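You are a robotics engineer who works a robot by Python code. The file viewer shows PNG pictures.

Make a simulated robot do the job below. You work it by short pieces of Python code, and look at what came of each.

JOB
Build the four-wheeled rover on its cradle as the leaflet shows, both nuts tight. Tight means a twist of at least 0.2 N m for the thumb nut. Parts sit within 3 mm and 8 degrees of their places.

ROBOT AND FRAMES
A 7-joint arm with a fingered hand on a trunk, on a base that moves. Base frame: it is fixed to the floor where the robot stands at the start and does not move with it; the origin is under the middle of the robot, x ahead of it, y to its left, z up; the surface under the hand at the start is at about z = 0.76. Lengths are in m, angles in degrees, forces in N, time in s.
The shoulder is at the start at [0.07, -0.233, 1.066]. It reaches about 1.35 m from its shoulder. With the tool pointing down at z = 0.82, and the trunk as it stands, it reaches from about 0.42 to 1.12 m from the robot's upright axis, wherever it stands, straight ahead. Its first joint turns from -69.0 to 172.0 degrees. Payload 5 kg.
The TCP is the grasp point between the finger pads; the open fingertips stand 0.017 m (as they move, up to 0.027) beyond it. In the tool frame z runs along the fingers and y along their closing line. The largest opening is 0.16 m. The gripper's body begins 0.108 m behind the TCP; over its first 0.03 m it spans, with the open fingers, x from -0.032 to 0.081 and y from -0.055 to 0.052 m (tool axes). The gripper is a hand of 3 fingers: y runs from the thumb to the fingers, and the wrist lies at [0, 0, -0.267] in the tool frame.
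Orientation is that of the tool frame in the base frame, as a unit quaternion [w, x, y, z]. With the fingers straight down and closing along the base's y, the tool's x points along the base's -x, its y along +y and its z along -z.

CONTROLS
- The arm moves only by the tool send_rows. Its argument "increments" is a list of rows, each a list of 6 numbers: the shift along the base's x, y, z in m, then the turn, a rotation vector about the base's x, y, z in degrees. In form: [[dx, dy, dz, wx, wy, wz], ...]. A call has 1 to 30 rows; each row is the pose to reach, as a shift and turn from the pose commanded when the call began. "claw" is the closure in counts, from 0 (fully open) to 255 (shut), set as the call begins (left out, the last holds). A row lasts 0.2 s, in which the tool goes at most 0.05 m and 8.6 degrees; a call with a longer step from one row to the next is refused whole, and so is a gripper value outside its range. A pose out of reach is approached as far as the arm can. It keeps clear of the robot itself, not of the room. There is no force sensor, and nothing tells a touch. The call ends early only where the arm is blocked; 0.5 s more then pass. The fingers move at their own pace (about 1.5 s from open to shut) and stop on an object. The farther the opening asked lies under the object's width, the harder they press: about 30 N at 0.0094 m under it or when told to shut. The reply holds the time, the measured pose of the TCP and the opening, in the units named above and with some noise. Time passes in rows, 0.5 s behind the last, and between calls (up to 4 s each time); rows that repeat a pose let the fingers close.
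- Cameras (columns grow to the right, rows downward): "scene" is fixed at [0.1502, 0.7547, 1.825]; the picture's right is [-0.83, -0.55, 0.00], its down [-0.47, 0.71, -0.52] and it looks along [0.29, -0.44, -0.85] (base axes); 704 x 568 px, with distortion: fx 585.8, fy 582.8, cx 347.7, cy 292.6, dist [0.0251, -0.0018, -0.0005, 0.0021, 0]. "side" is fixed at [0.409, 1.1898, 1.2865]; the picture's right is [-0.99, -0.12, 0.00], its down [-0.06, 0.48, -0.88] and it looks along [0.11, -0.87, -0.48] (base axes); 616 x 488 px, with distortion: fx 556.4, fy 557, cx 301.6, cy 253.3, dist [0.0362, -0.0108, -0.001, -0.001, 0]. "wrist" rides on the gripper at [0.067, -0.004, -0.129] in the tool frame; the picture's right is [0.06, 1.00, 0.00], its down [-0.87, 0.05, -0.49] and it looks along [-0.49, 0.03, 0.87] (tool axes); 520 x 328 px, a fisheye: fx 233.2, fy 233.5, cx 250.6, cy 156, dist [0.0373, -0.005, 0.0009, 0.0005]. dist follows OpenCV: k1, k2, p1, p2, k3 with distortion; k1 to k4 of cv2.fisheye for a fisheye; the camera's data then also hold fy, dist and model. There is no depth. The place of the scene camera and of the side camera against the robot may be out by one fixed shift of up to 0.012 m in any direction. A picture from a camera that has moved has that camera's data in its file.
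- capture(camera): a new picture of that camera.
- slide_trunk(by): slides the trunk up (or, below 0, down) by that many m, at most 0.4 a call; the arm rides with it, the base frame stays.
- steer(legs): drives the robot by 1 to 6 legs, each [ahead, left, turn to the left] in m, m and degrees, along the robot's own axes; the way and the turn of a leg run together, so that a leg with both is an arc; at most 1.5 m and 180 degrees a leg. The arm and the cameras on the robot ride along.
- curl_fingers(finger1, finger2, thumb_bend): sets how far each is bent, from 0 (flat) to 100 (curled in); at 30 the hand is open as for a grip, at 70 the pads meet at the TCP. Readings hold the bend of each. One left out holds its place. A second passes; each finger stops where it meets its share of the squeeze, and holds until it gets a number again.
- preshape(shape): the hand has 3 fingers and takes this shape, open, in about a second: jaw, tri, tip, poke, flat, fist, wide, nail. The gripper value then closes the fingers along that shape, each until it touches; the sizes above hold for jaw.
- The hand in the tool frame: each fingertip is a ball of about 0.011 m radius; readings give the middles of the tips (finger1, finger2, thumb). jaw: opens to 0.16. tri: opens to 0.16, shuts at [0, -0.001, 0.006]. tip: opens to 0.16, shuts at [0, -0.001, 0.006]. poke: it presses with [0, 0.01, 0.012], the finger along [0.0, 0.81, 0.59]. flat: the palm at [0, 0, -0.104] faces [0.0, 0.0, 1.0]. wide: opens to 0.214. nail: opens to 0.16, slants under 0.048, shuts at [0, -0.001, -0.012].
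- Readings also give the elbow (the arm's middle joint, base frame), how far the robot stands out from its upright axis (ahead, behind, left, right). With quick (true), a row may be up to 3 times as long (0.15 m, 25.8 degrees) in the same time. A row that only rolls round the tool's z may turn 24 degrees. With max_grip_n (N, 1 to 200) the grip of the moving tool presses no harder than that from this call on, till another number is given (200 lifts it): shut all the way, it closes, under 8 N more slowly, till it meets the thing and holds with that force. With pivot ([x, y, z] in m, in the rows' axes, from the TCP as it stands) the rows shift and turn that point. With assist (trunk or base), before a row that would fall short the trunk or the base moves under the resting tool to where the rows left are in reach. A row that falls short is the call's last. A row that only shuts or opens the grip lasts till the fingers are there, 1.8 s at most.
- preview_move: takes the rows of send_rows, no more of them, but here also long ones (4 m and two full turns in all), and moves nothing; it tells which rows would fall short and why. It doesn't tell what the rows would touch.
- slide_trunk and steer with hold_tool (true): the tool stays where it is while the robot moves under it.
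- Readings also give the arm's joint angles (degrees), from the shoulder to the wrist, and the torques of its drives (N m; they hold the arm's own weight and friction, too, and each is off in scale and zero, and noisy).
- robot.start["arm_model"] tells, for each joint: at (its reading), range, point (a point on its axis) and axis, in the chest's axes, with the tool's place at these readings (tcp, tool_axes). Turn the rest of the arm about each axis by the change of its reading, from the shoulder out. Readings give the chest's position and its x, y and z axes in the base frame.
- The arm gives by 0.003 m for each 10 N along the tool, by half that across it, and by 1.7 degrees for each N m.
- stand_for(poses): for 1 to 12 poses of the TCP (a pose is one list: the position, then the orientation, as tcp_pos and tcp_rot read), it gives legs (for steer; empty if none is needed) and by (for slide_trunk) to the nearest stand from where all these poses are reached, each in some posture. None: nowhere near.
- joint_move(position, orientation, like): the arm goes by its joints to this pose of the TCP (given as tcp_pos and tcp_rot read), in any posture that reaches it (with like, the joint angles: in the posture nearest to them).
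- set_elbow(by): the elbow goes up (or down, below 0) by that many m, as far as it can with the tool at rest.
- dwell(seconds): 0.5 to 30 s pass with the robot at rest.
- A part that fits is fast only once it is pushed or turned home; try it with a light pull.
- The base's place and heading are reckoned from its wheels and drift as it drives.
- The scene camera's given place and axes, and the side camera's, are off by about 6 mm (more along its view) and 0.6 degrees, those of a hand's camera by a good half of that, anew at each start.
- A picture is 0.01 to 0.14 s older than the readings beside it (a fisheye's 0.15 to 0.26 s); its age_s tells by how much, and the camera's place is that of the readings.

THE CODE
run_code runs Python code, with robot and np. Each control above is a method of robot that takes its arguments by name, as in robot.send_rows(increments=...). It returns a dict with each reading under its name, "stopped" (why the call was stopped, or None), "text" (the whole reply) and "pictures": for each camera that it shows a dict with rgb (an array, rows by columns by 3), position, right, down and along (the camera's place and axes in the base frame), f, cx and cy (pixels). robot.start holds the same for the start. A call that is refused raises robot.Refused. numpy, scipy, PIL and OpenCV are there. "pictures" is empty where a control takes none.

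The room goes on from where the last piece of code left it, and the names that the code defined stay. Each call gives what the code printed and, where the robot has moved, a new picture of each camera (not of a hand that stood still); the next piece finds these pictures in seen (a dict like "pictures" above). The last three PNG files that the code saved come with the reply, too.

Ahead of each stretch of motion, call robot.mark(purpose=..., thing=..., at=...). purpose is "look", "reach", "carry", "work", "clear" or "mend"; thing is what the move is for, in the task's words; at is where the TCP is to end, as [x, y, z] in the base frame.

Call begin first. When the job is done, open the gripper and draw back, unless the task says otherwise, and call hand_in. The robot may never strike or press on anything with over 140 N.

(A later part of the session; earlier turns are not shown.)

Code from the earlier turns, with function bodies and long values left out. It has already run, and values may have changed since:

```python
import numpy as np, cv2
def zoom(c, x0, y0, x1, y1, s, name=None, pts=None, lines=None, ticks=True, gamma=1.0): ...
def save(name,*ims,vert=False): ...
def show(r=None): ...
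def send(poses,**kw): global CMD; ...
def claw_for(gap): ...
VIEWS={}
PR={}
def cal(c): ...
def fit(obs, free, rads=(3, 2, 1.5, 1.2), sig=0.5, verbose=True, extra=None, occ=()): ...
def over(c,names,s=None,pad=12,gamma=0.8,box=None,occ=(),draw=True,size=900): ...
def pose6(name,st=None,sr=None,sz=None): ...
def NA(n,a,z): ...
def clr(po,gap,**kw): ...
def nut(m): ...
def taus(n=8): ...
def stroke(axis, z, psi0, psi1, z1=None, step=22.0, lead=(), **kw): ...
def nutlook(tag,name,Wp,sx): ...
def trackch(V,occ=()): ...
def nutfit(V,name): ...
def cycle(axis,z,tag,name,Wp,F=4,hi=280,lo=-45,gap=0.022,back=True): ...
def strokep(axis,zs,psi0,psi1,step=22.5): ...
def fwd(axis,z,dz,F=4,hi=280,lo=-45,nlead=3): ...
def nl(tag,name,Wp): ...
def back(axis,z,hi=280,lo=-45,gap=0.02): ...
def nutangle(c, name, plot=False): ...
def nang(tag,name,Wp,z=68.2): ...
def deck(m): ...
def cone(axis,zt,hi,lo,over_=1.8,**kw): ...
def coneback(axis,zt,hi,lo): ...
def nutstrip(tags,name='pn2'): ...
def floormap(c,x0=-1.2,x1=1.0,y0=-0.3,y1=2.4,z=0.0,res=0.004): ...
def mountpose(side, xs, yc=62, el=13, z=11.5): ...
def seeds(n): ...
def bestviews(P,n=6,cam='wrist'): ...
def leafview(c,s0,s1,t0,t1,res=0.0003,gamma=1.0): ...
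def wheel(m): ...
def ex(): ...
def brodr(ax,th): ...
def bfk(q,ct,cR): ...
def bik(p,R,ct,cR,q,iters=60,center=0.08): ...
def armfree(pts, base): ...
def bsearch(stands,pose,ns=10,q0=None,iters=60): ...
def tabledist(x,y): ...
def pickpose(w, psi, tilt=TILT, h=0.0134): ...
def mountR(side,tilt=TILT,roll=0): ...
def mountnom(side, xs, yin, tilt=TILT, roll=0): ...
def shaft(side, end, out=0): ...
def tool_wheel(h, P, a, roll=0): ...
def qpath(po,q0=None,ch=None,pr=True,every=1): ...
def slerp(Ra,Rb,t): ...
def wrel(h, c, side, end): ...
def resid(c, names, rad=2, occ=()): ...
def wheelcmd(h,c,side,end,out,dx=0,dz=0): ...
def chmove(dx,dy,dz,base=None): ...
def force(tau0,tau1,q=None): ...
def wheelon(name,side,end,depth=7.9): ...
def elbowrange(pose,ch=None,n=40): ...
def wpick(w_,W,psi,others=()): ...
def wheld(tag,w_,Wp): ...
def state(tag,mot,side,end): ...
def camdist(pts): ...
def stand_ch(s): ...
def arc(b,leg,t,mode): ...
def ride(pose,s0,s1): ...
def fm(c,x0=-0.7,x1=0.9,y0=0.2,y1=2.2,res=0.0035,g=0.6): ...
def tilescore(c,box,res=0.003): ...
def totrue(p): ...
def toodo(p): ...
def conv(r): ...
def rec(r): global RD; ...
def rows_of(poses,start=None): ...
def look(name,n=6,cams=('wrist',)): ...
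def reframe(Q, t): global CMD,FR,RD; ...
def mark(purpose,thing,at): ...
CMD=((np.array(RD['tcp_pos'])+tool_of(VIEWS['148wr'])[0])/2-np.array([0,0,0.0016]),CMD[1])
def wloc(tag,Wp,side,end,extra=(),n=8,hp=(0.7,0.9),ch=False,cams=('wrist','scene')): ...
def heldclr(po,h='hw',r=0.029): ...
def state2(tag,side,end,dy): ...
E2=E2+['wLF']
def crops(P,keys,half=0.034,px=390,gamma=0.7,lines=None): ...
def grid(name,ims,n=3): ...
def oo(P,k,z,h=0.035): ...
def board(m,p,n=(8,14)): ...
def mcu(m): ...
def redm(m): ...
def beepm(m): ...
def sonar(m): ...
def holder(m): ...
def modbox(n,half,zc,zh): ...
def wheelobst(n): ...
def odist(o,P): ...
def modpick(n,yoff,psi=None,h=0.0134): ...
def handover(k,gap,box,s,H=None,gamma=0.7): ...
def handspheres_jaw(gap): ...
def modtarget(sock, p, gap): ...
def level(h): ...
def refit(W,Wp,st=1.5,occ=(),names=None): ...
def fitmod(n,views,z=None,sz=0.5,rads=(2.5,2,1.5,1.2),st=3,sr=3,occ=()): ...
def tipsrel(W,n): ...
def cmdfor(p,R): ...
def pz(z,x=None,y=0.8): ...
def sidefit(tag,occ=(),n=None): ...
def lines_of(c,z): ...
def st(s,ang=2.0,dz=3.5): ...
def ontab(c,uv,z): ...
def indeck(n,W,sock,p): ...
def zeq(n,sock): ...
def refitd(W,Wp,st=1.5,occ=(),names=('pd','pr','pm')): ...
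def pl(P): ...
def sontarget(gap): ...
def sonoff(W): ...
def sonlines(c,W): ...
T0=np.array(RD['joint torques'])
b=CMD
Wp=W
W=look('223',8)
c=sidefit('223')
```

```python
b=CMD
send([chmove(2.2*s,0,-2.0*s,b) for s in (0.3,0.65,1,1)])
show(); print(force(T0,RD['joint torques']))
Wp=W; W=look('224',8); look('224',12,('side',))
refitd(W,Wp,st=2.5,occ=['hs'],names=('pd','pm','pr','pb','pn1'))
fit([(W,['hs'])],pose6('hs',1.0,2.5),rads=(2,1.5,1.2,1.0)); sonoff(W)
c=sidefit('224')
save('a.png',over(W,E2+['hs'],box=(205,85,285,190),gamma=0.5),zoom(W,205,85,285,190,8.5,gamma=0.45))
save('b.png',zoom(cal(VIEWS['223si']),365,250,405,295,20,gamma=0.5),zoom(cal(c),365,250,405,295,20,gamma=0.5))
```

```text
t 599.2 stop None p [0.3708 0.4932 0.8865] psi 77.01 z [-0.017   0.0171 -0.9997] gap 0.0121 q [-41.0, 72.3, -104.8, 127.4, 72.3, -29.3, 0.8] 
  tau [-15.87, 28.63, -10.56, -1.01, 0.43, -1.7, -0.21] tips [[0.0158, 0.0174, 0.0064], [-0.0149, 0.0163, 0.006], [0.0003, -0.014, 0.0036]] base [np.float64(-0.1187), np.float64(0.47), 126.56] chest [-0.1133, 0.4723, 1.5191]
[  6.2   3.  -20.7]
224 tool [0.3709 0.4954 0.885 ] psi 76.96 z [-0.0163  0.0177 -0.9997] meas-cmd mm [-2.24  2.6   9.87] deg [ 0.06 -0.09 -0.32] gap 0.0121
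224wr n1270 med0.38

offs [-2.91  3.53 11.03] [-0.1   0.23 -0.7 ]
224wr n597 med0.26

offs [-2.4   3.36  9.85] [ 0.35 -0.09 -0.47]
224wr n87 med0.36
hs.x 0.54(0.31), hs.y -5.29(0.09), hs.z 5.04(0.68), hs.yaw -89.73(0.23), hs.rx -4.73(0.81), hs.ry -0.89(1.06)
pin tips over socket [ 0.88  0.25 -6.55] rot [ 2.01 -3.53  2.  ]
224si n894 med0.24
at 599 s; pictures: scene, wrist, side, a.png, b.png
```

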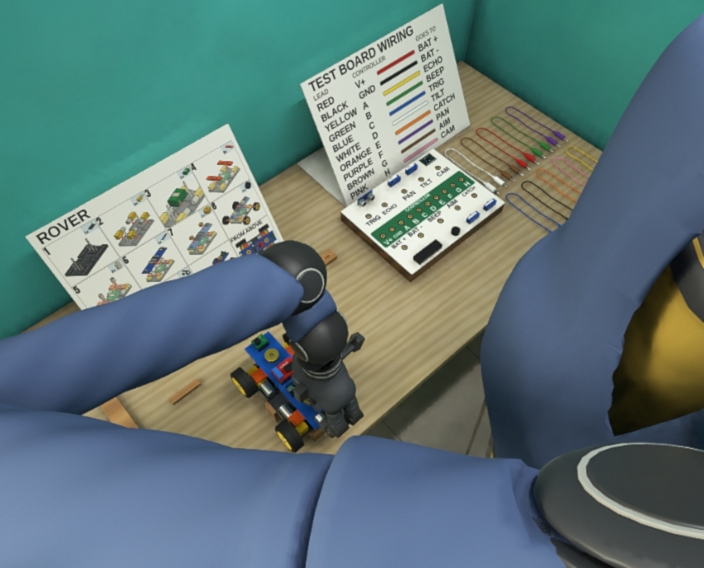

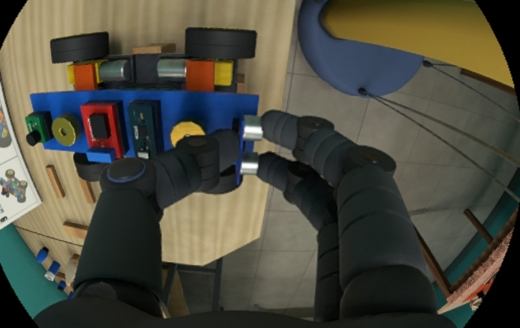

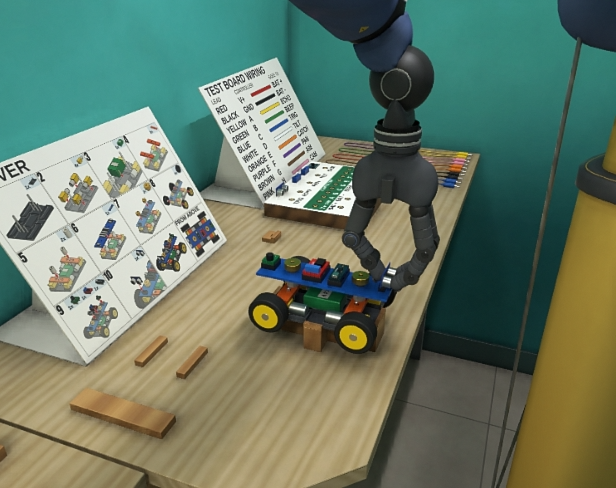

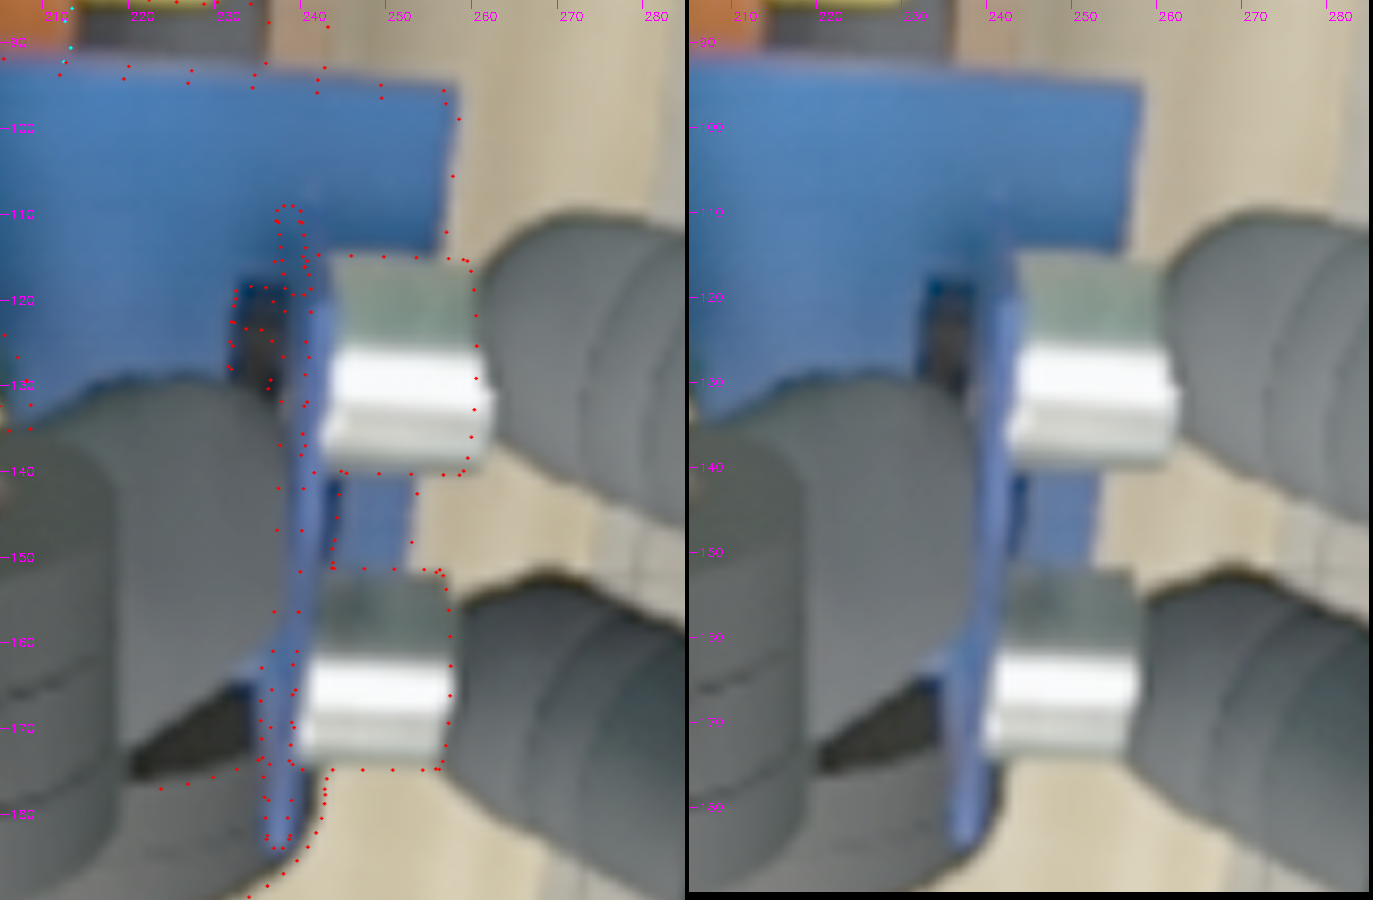

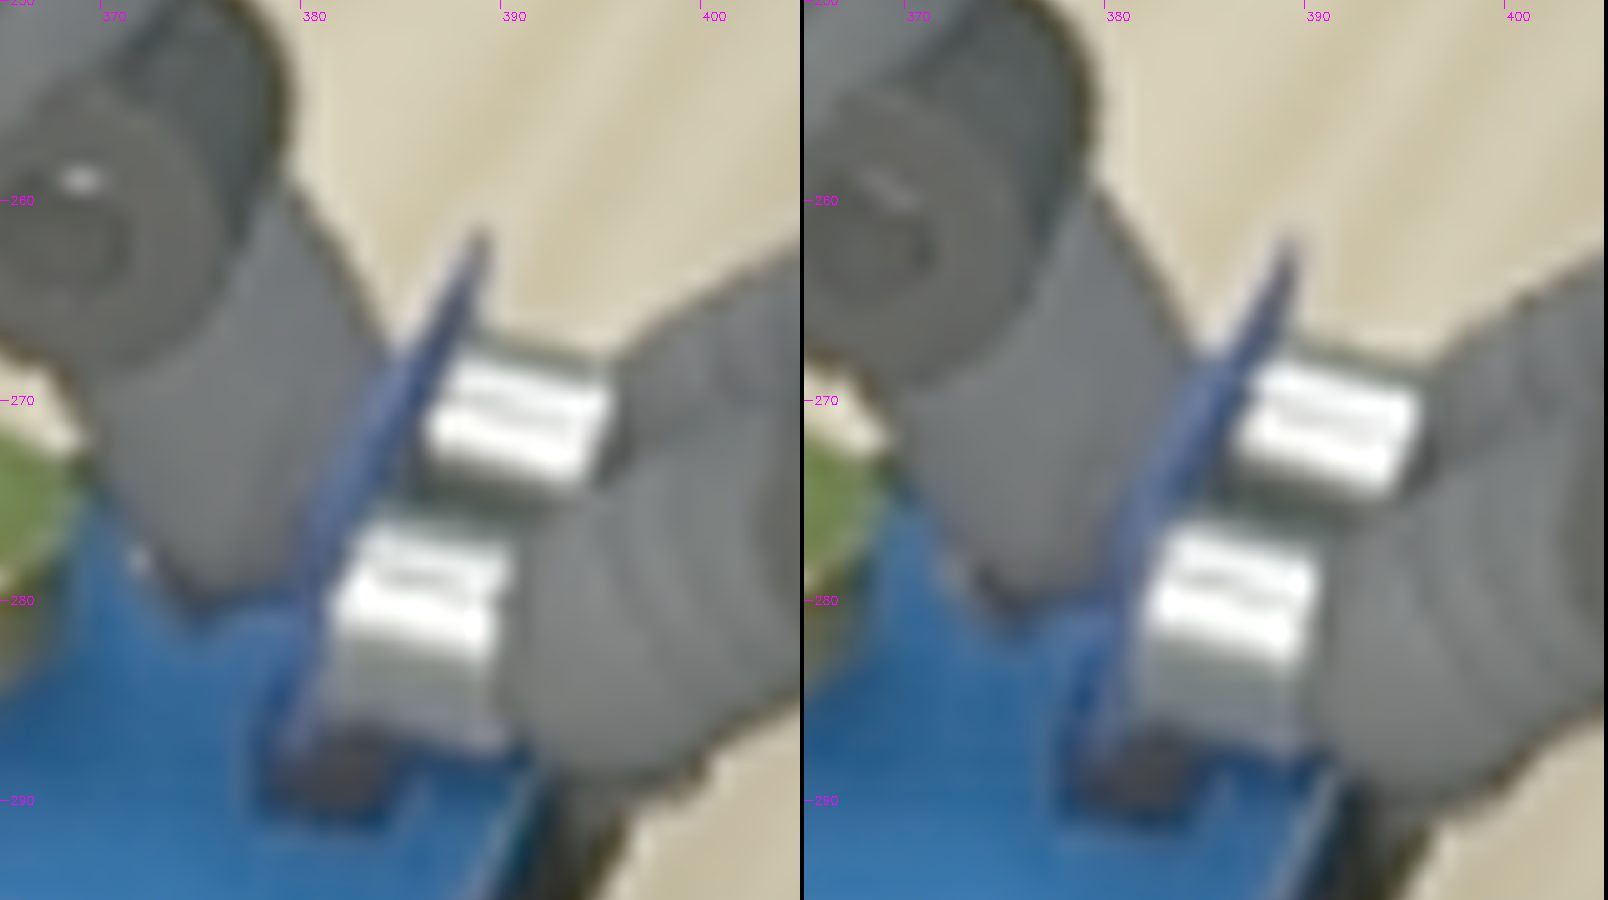

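```python
b=CMD
send([chmove(-0.6*s,0,9.3*s,b) for s in (0.25,0.55,0.8,1,1)])
show(); print(force(T0,RD['joint torques']))
Wp=W; W=look('225',8); look('225',12,('side',))
refitd(W,VIEWS['220wr'],st=2.5,occ=['hs'],names=('pd','pm','pr','pb','pn1'))
for k,v in dict(x=0.55,y=-5.3,z=4.8,yaw=-91.8,rx=-3,ry=0.3).items(): PR['hs.'+k]=v
fit([(W,['hs'])],pose6('hs',1.5,2.5),rads=(3,2,1.5,1.2,1.0)); sonoff(W)
c=sidefit('225')
save('a.png',over(W,E2+['hs'],box=(205,85,285,190),gamma=0.5),zoom(W,205,85,285,190,8.5,gamma=0.45))
save('b.png',zoom(cal(c),365,250,405,295,20,gamma=0.5,lines=sonlines(c,W)),zoom(cal(c),365,250,405,295,20,gamma=0.5))
```

```text
t 600.4 stop None p [0.3718 0.4939 0.8879] psi 77.01 z [-0.0183  0.0186 -0.9997] gap 0.0103 q [-41.4, 72.4, -104.8, 127.7, 72.9, -29.0, 0.3] 
  tau [-23.5, 28.77, -15.5, 6.51, 0.27, -0.84, -0.26] tips [[0.0158, 0.0174, 0.0064], [-0.0152, 0.016, 0.0071], [-0.0004, -0.0144, 0.0047]] base [np.float64(-0.1186), np.float64(0.47), 126.56] chest [-0.1101, 0.4731, 1.5199]
[3.  1.6 2.3]
225 tool [0.3723 0.4957 0.8875] psi 76.98 z [-0.019   0.0224 -0.9996] meas-cmd mm [-0.31  2.75  3.08] deg [ 0.33  0.07 -0.31] gap 0.0103
225wr n1290 med0.43

offs [-0.98  3.34  3.59] [-0.07  0.42 -0.29]
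225wr n607 med0.25

offs [-0.61  3.19  2.57] [ 0.6   0.05 -0.14]
225wr n130 med0.25
hs.x 0.17(0.33), hs.y -4.96(0.07), hs.z 4.58(0.78), hs.yaw -92.01(0.19), hs.rx -1.57(0.57), hs.ry 1.58(0.67)
pin tips over socket [ 0.02 -1.05 -5.08] rot [-0.29 -0.21  0.11]
225si n888 med0.33
at 600 s; pictures: scene, wrist, side, a.png, b.png
```

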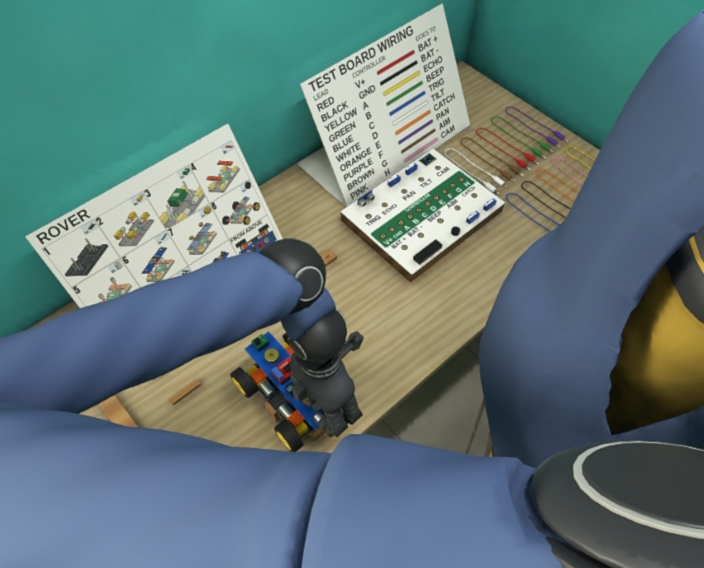

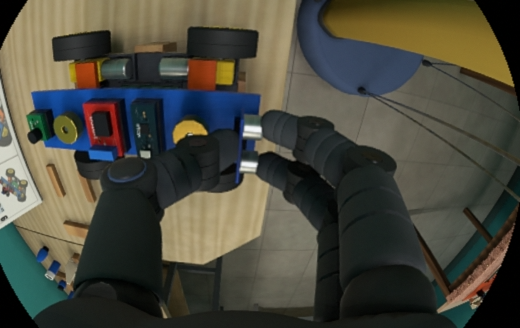

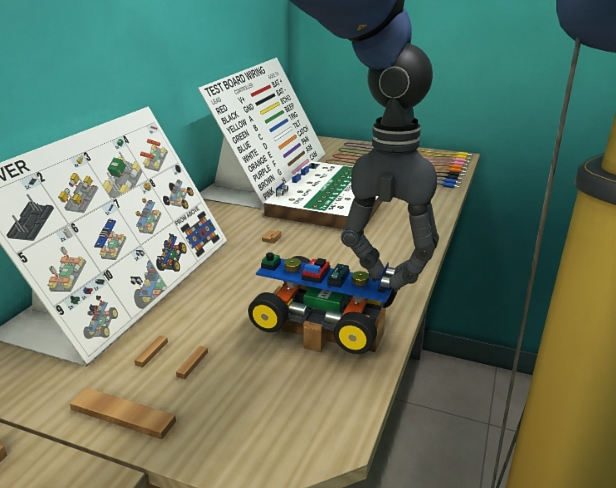

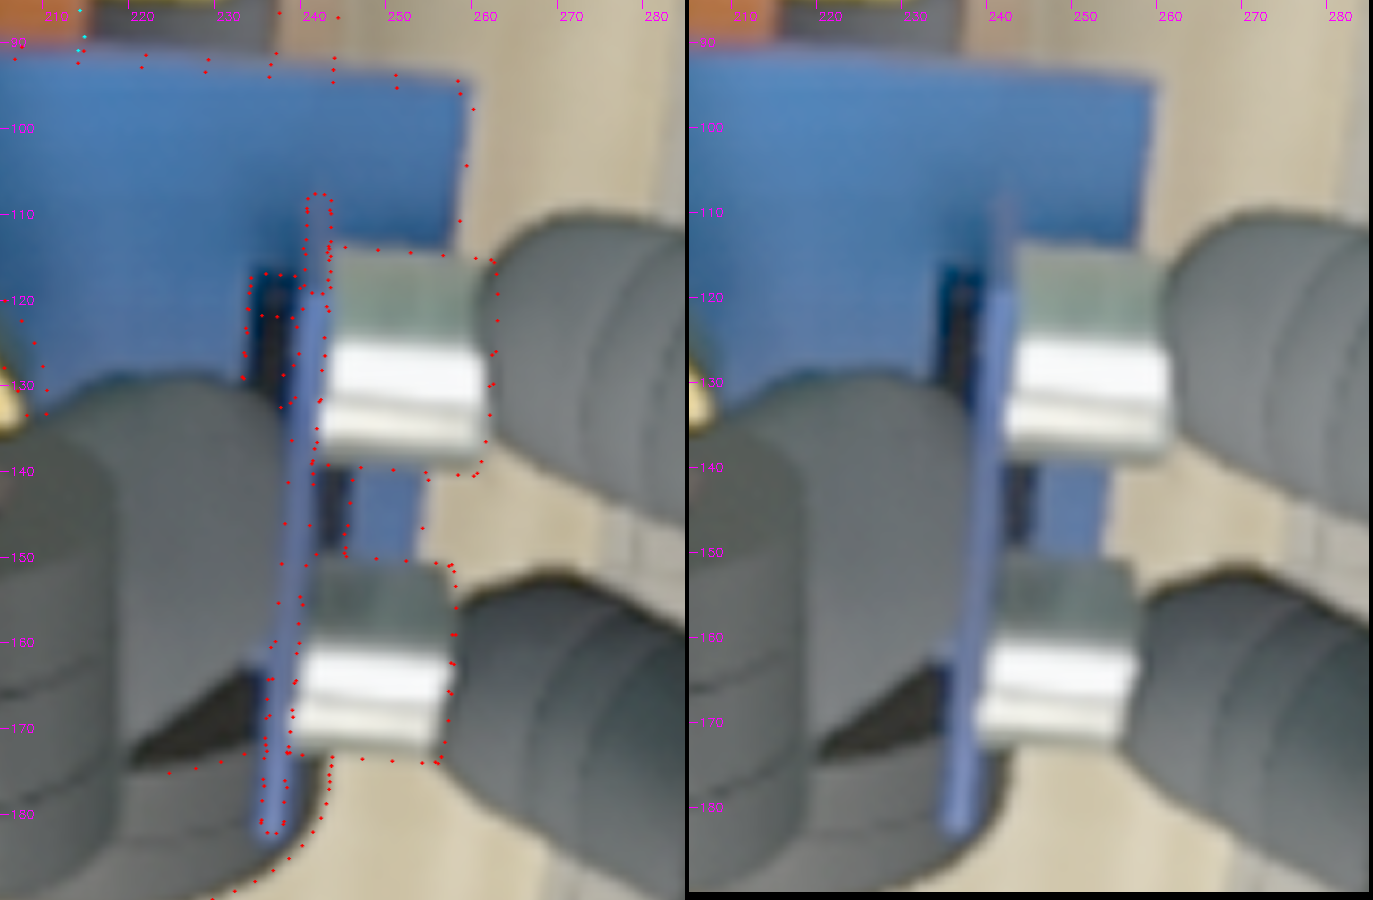

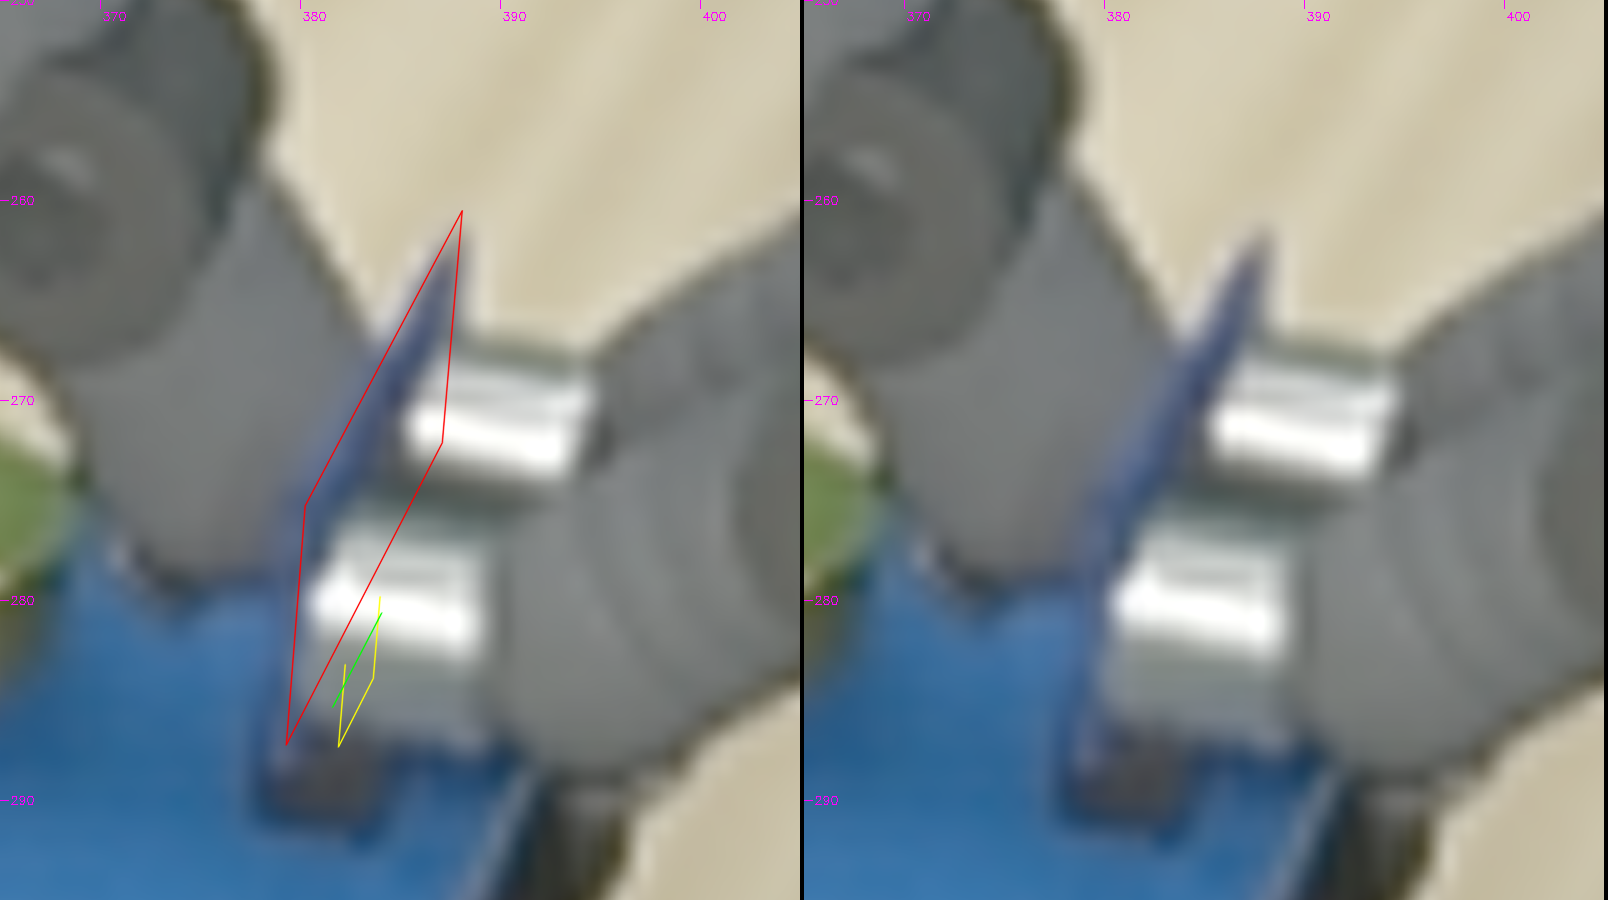

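```python
b0=CMD
send([chmove(0,0,d,b0) for d in (1,2,2.5)])
show(); print(force(T0,RD['joint torques']))
Wp=W; W=look('226',8); look('226',14,('side',))
refitd(W,Wp,st=2.5,occ=['hs'],names=('pd','pm','pr','pb','pn1'))
fit([(W,['hs'])],pose6('hs',0.7,1.5),rads=(2,1.5,1.2,1.0)); sonoff(W)
save('a.png',zoom(Wp,205,85,285,190,8.5,gamma=0.45),zoom(W,205,85,285,190,8.5,gamma=0.45))
save('b.png',*[zoom(VIEWS[k],365,255,405,310,15,gamma=0.5) for k in('224si','225si','226si')])
d=VIEWS['226si']['rgb'].astype(int)-VIEWS['225si']['rgb'].astype(int)
save('c.png',cv2.resize(np.clip(128+3*d,0,255).astype(np.uint8)[230:370,230:420],None,fx=5,fy=5,interpolation=cv2.INTER_CUBIC))
```

```text
t 601.3 stop None p [0.3714 0.4935 0.8904] psi 77.26 z [-0.0153  0.0211 -0.9997] gap 0.01 q [-41.6, 72.4, -104.8, 127.9, 73.1, -28.9, 0.0] 
  tau [-23.85, 27.71, -17.34, 6.99, -0.11, -0.58, -0.27] tips [[0.0158, 0.0174, 0.0064], [-0.0152, 0.016, 0.0071], [-0.0004, -0.0144, 0.0047]] base [np.float64(-0.1186), np.float64(0.47), 126.56] chest [-0.1097, 0.4733, 1.52]
[2.4 0.2 4.4]
226 tool [0.3732 0.4952 0.8886] psi 77.14 z [-0.0167  0.0197 -0.9997] meas-cmd mm [0.6  2.28 1.62] deg [ 0.18 -0.06 -0.15] gap 0.01
226wr n1296 med0.41

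offs [-1.36  3.17  1.57] [-0.19 -0.1  -0.25]
226wr n608 med0.25

offs [-1.06  2.85  0.63] [ 0.55 -0.47 -0.02]
226wr n126 med0.23
hs.x 0.19(0.23), hs.y -5.44(0.06), hs.z 4.51(0.51), hs.yaw -92.03(0.18), hs.rx -1.61(0.52), hs.ry 1.84(0.63)
pin tips over socket [ 0.41 -1.55 -4.56] rot [-0.46 -0.79  0.2 ]
at 601 s; pictures: scene, wrist, side, a.png, b.png, c.png
```

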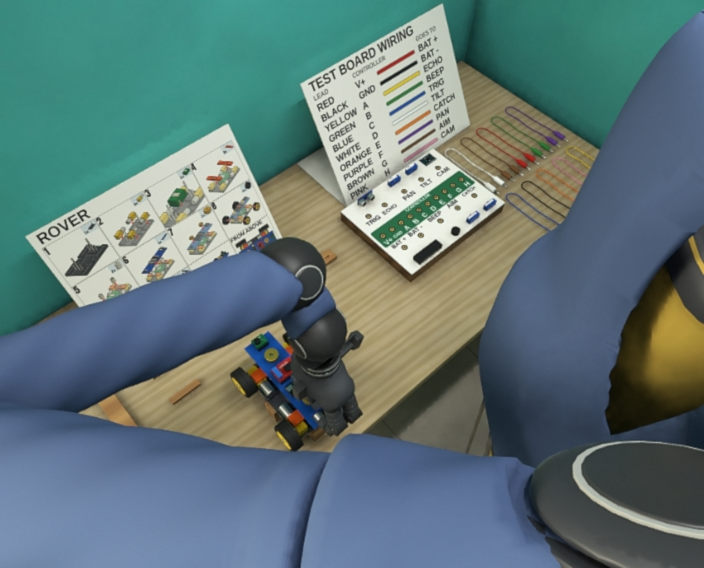

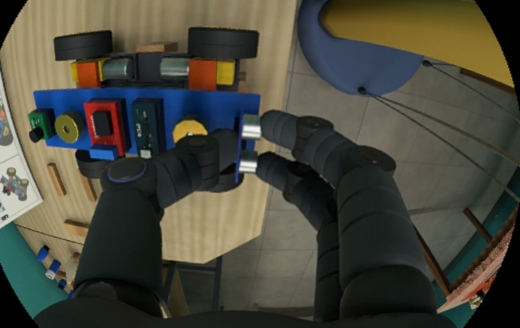

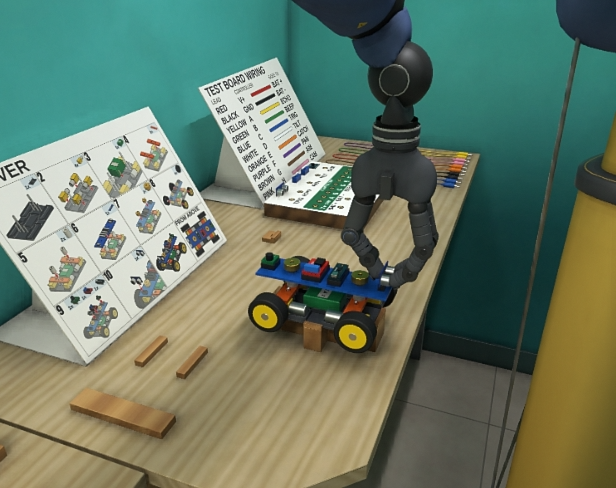

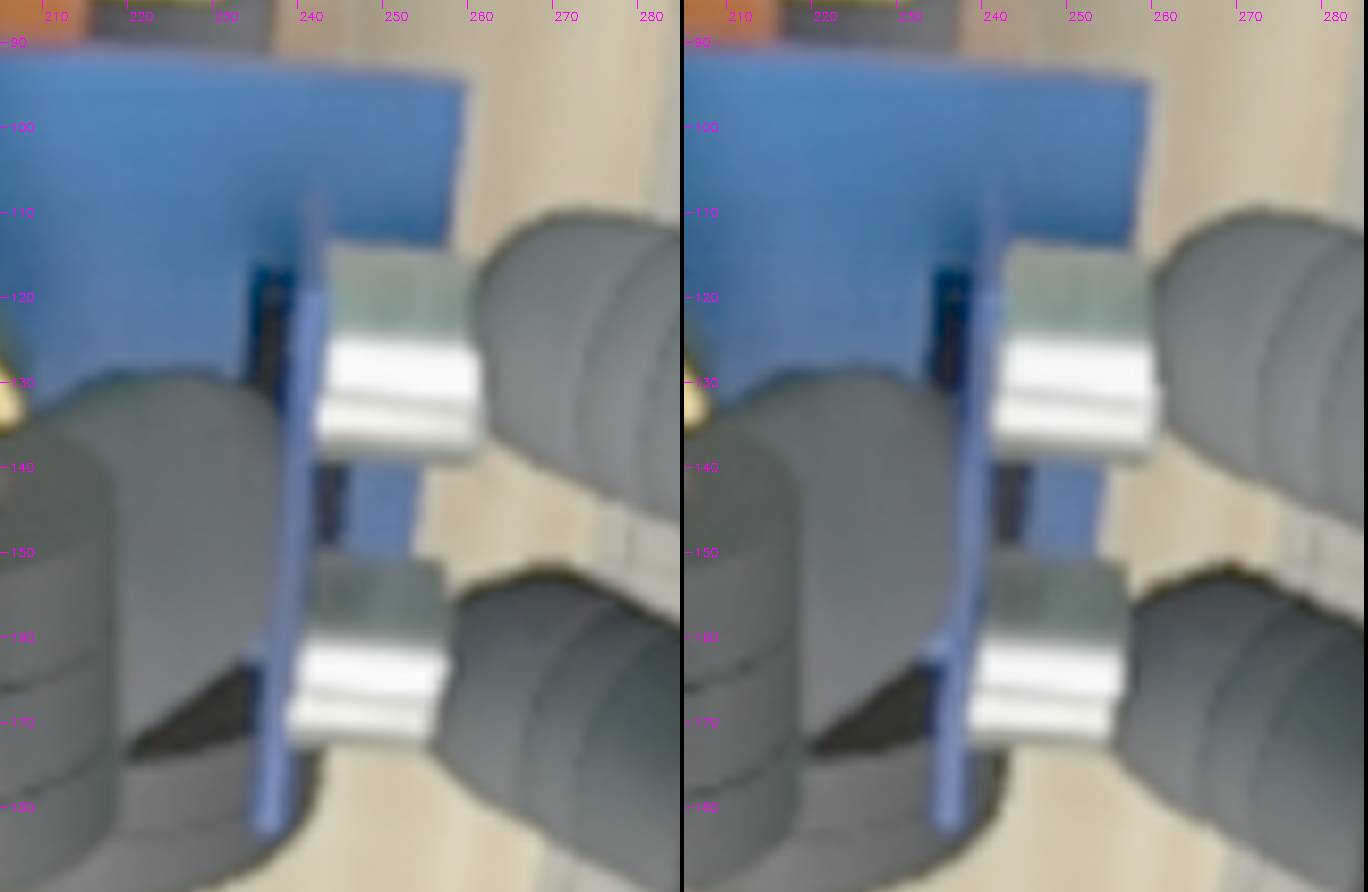

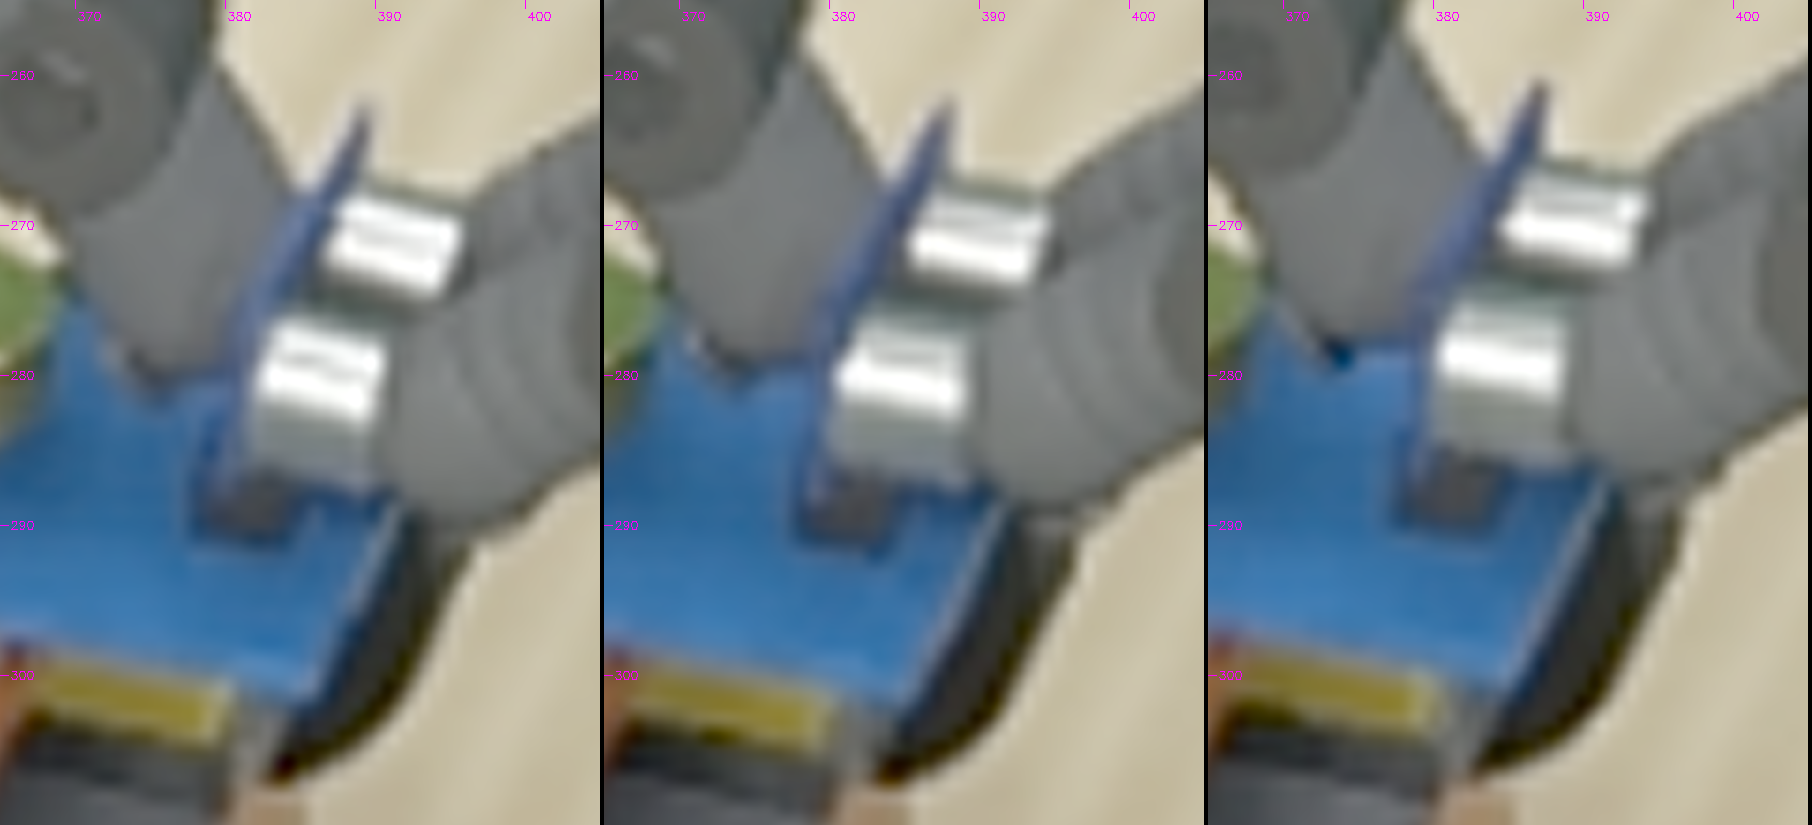

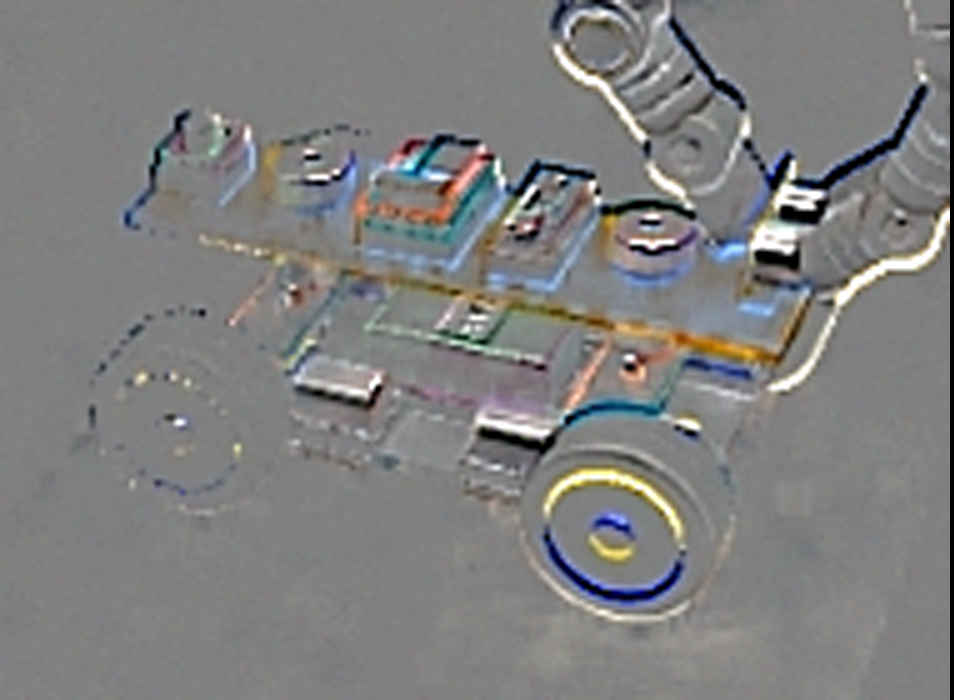

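```python
send([chmove(0,0,d,b0) for d in (1,-1,-3,-5,-6.5,-6.5)])
show(); print(force(T0,RD['joint torques'])); look('227',10,('side',))
send([chmove(-0.3,0,d,b0) for d in (-4.5,-2.5,-1.2)])
show(); print(force(T0,RD['joint torques']))
Wp=W; W=look('228',8); look('228',14,('side',))
refitd(W,VIEWS['225wr'],st=2.5,occ=['hs'],names=('pd','pm','pr','pb','pn1'))
fit([(W,['hs'])],pose6('hs',0.7,1.5),rads=(2,1.5,1.2,1.0)); sonoff(W)
save('b.png',*[zoom(VIEWS[k],365,255,405,310,11,gamma=0.5) for k in('224si','225si','227si','228si')])
d=VIEWS['228si']['rgb'].astype(int)-VIEWS['220si']['rgb'].astype(int)
save('c.png',cv2.resize(np.clip(128+3*d,0,255).astype(np.uint8)[230:370,230:420],None,fx=5,fy=5,interpolation=cv2.INTER_CUBIC))
```

```text
t 602.6 stop None p [0.3714 0.4947 0.8849] psi 77.17 z [-0.0153  0.0211 -0.9997] gap 0.0123 q [-41.3, 72.3, -104.6, 127.4, 72.4, -29.2, 0.6] 
  tau [-19.39, 27.89, -13.55, 1.83, -0.6, -1.8, -0.2] tips [[0.0152, 0.0181, 0.0063], [-0.0152, 0.016, 0.0071], [-0.0005, -0.0128, 0.0033]] base [np.float64(-0.1187), np.float64(0.47), 126.56] chest [-0.1114, 0.4721, 1.5203]
[  6.5  -0.1 -13.3]
t 603.6 stop None p [0.3719 0.4932 0.8866] psi 77.17 z [-0.0153  0.0211 -0.9997] gap 0.012 q [-41.5, 72.3, -104.6, 127.6, 72.7, -29.0, 0.4] 
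  tau [-23.39, 28.88, -16.23, 5.18, -0.08, -1.36, -0.22] tips [[0.0152, 0.0181, 0.0063], [-0.0152, 0.016, 0.0071], [-0.0005, -0.0137, 0.0033]] base [np.float64(-0.1186), np.float64(0.47), 126.56] chest [-0.1107, 0.4734, 1.5198]
[ 5.   0.8 -0.2]
228 tool [0.3729 0.4948 0.8858] psi 77.05 z [-0.0185  0.0198 -0.9996] meas-cmd mm [0.6  1.79 2.51] deg [ 0.18  0.04 -0.24] gap 0.012
228wr n1292 med0.40

offs [-1.39  2.95  3.79] [-0.06  0.35 -0.35]
228wr n609 med0.26

offs [-0.94  2.81  2.68] [ 0.51 -0.   -0.15]
228wr n118 med0.45
hs.x 0.29(0.26), hs.y -5.18(0.09), hs.z 4.98(0.54), hs.yaw -91.77(0.26), hs.rx -0.18(0.64), hs.ry 1.41(0.84)
pin tips over socket [-0.97 -1.35 -5.76] rot [-0.24  1.11  0.35]
at 604 s; pictures: scene, wrist, side, b.png, c.png
```

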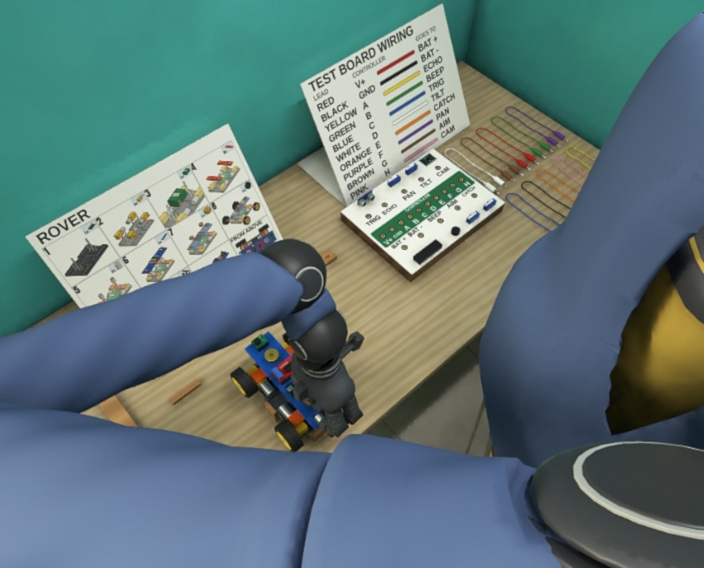

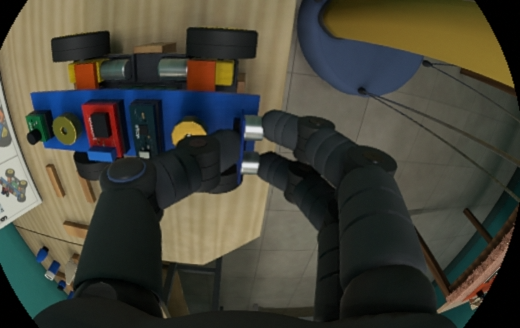

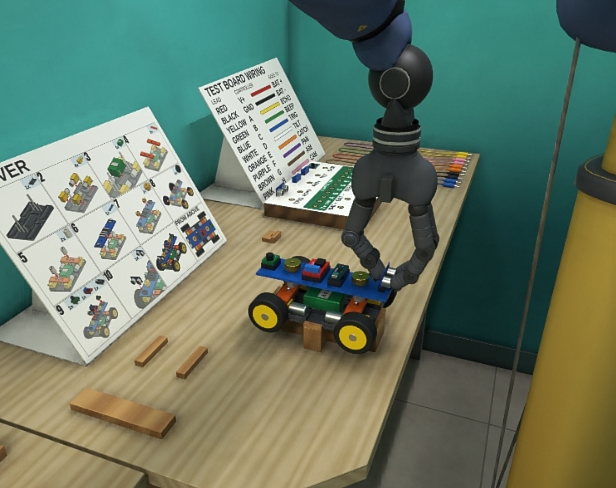

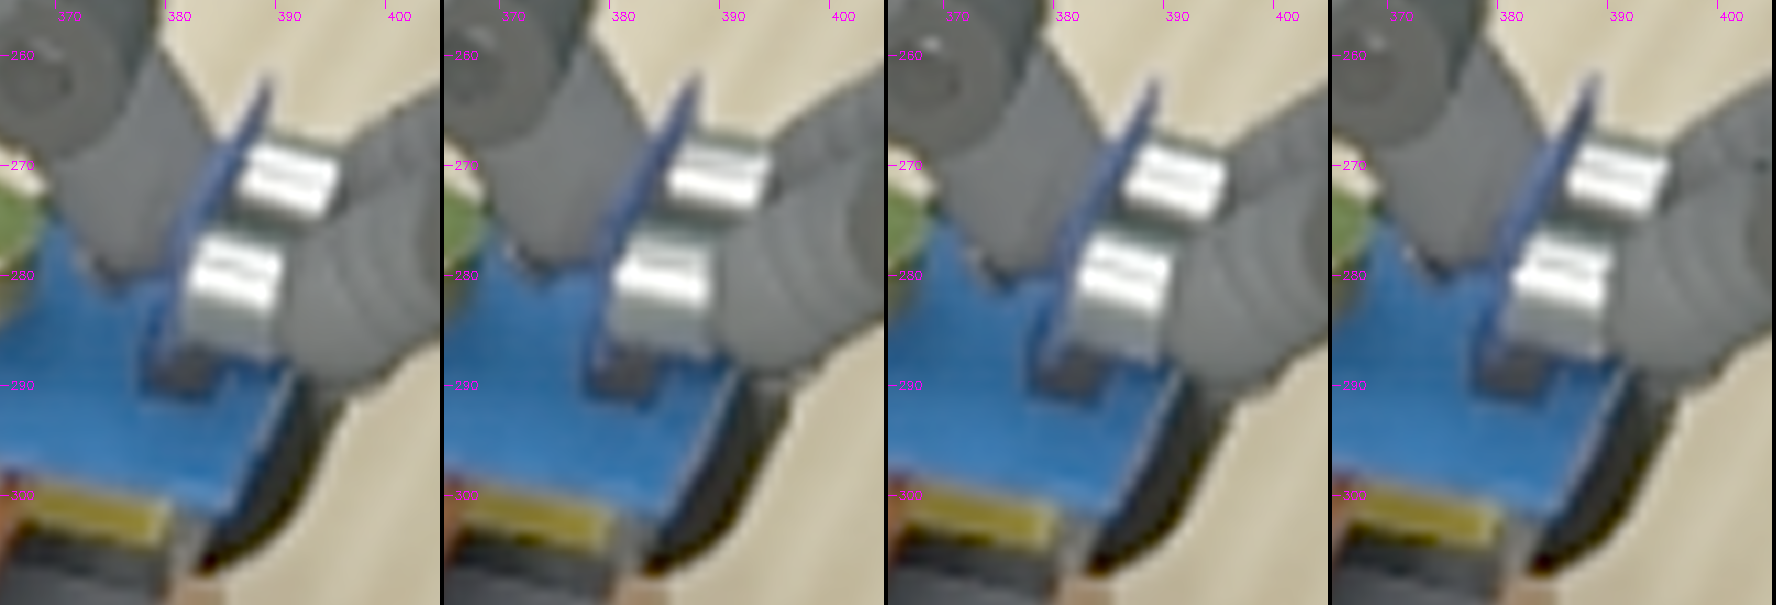

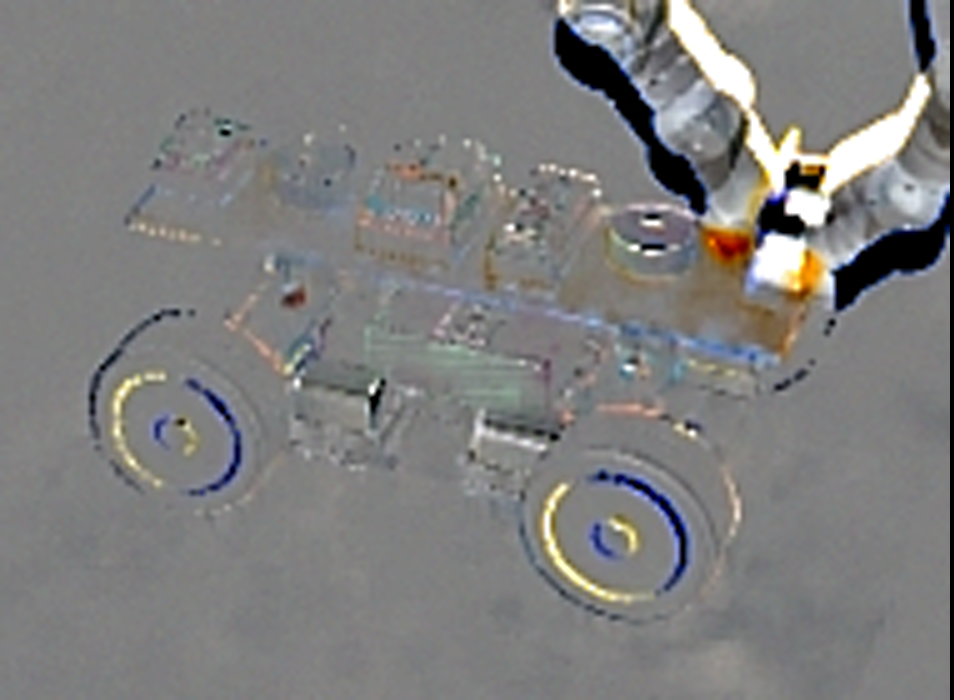

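```python
print(claw_for(0.022), claw_for(0.024), claw_for(0.06))
cs=look('229',6,('wrist','side','scene'))
from PIL import Image
for c in cs:
    im=Image.fromarray(np.asarray(c['rgb']).astype(np.uint8)); im=im.resize((im.width*2,im.height*2),Image.LANCZOS); im.save('/tmp/v_%s.png'%c['cam'])
```

```text
220 217 159
229 tool [0.3729 0.4948 0.8858] psi 77.05 z [-0.0185  0.0198 -0.9996] meas-cmd mm [0.6  1.79 2.51] deg [ 0.18  0.04 -0.24] gap 0.012
at 604 s; pictures: v_wrist.png, v_side.png, v_scene.png
```

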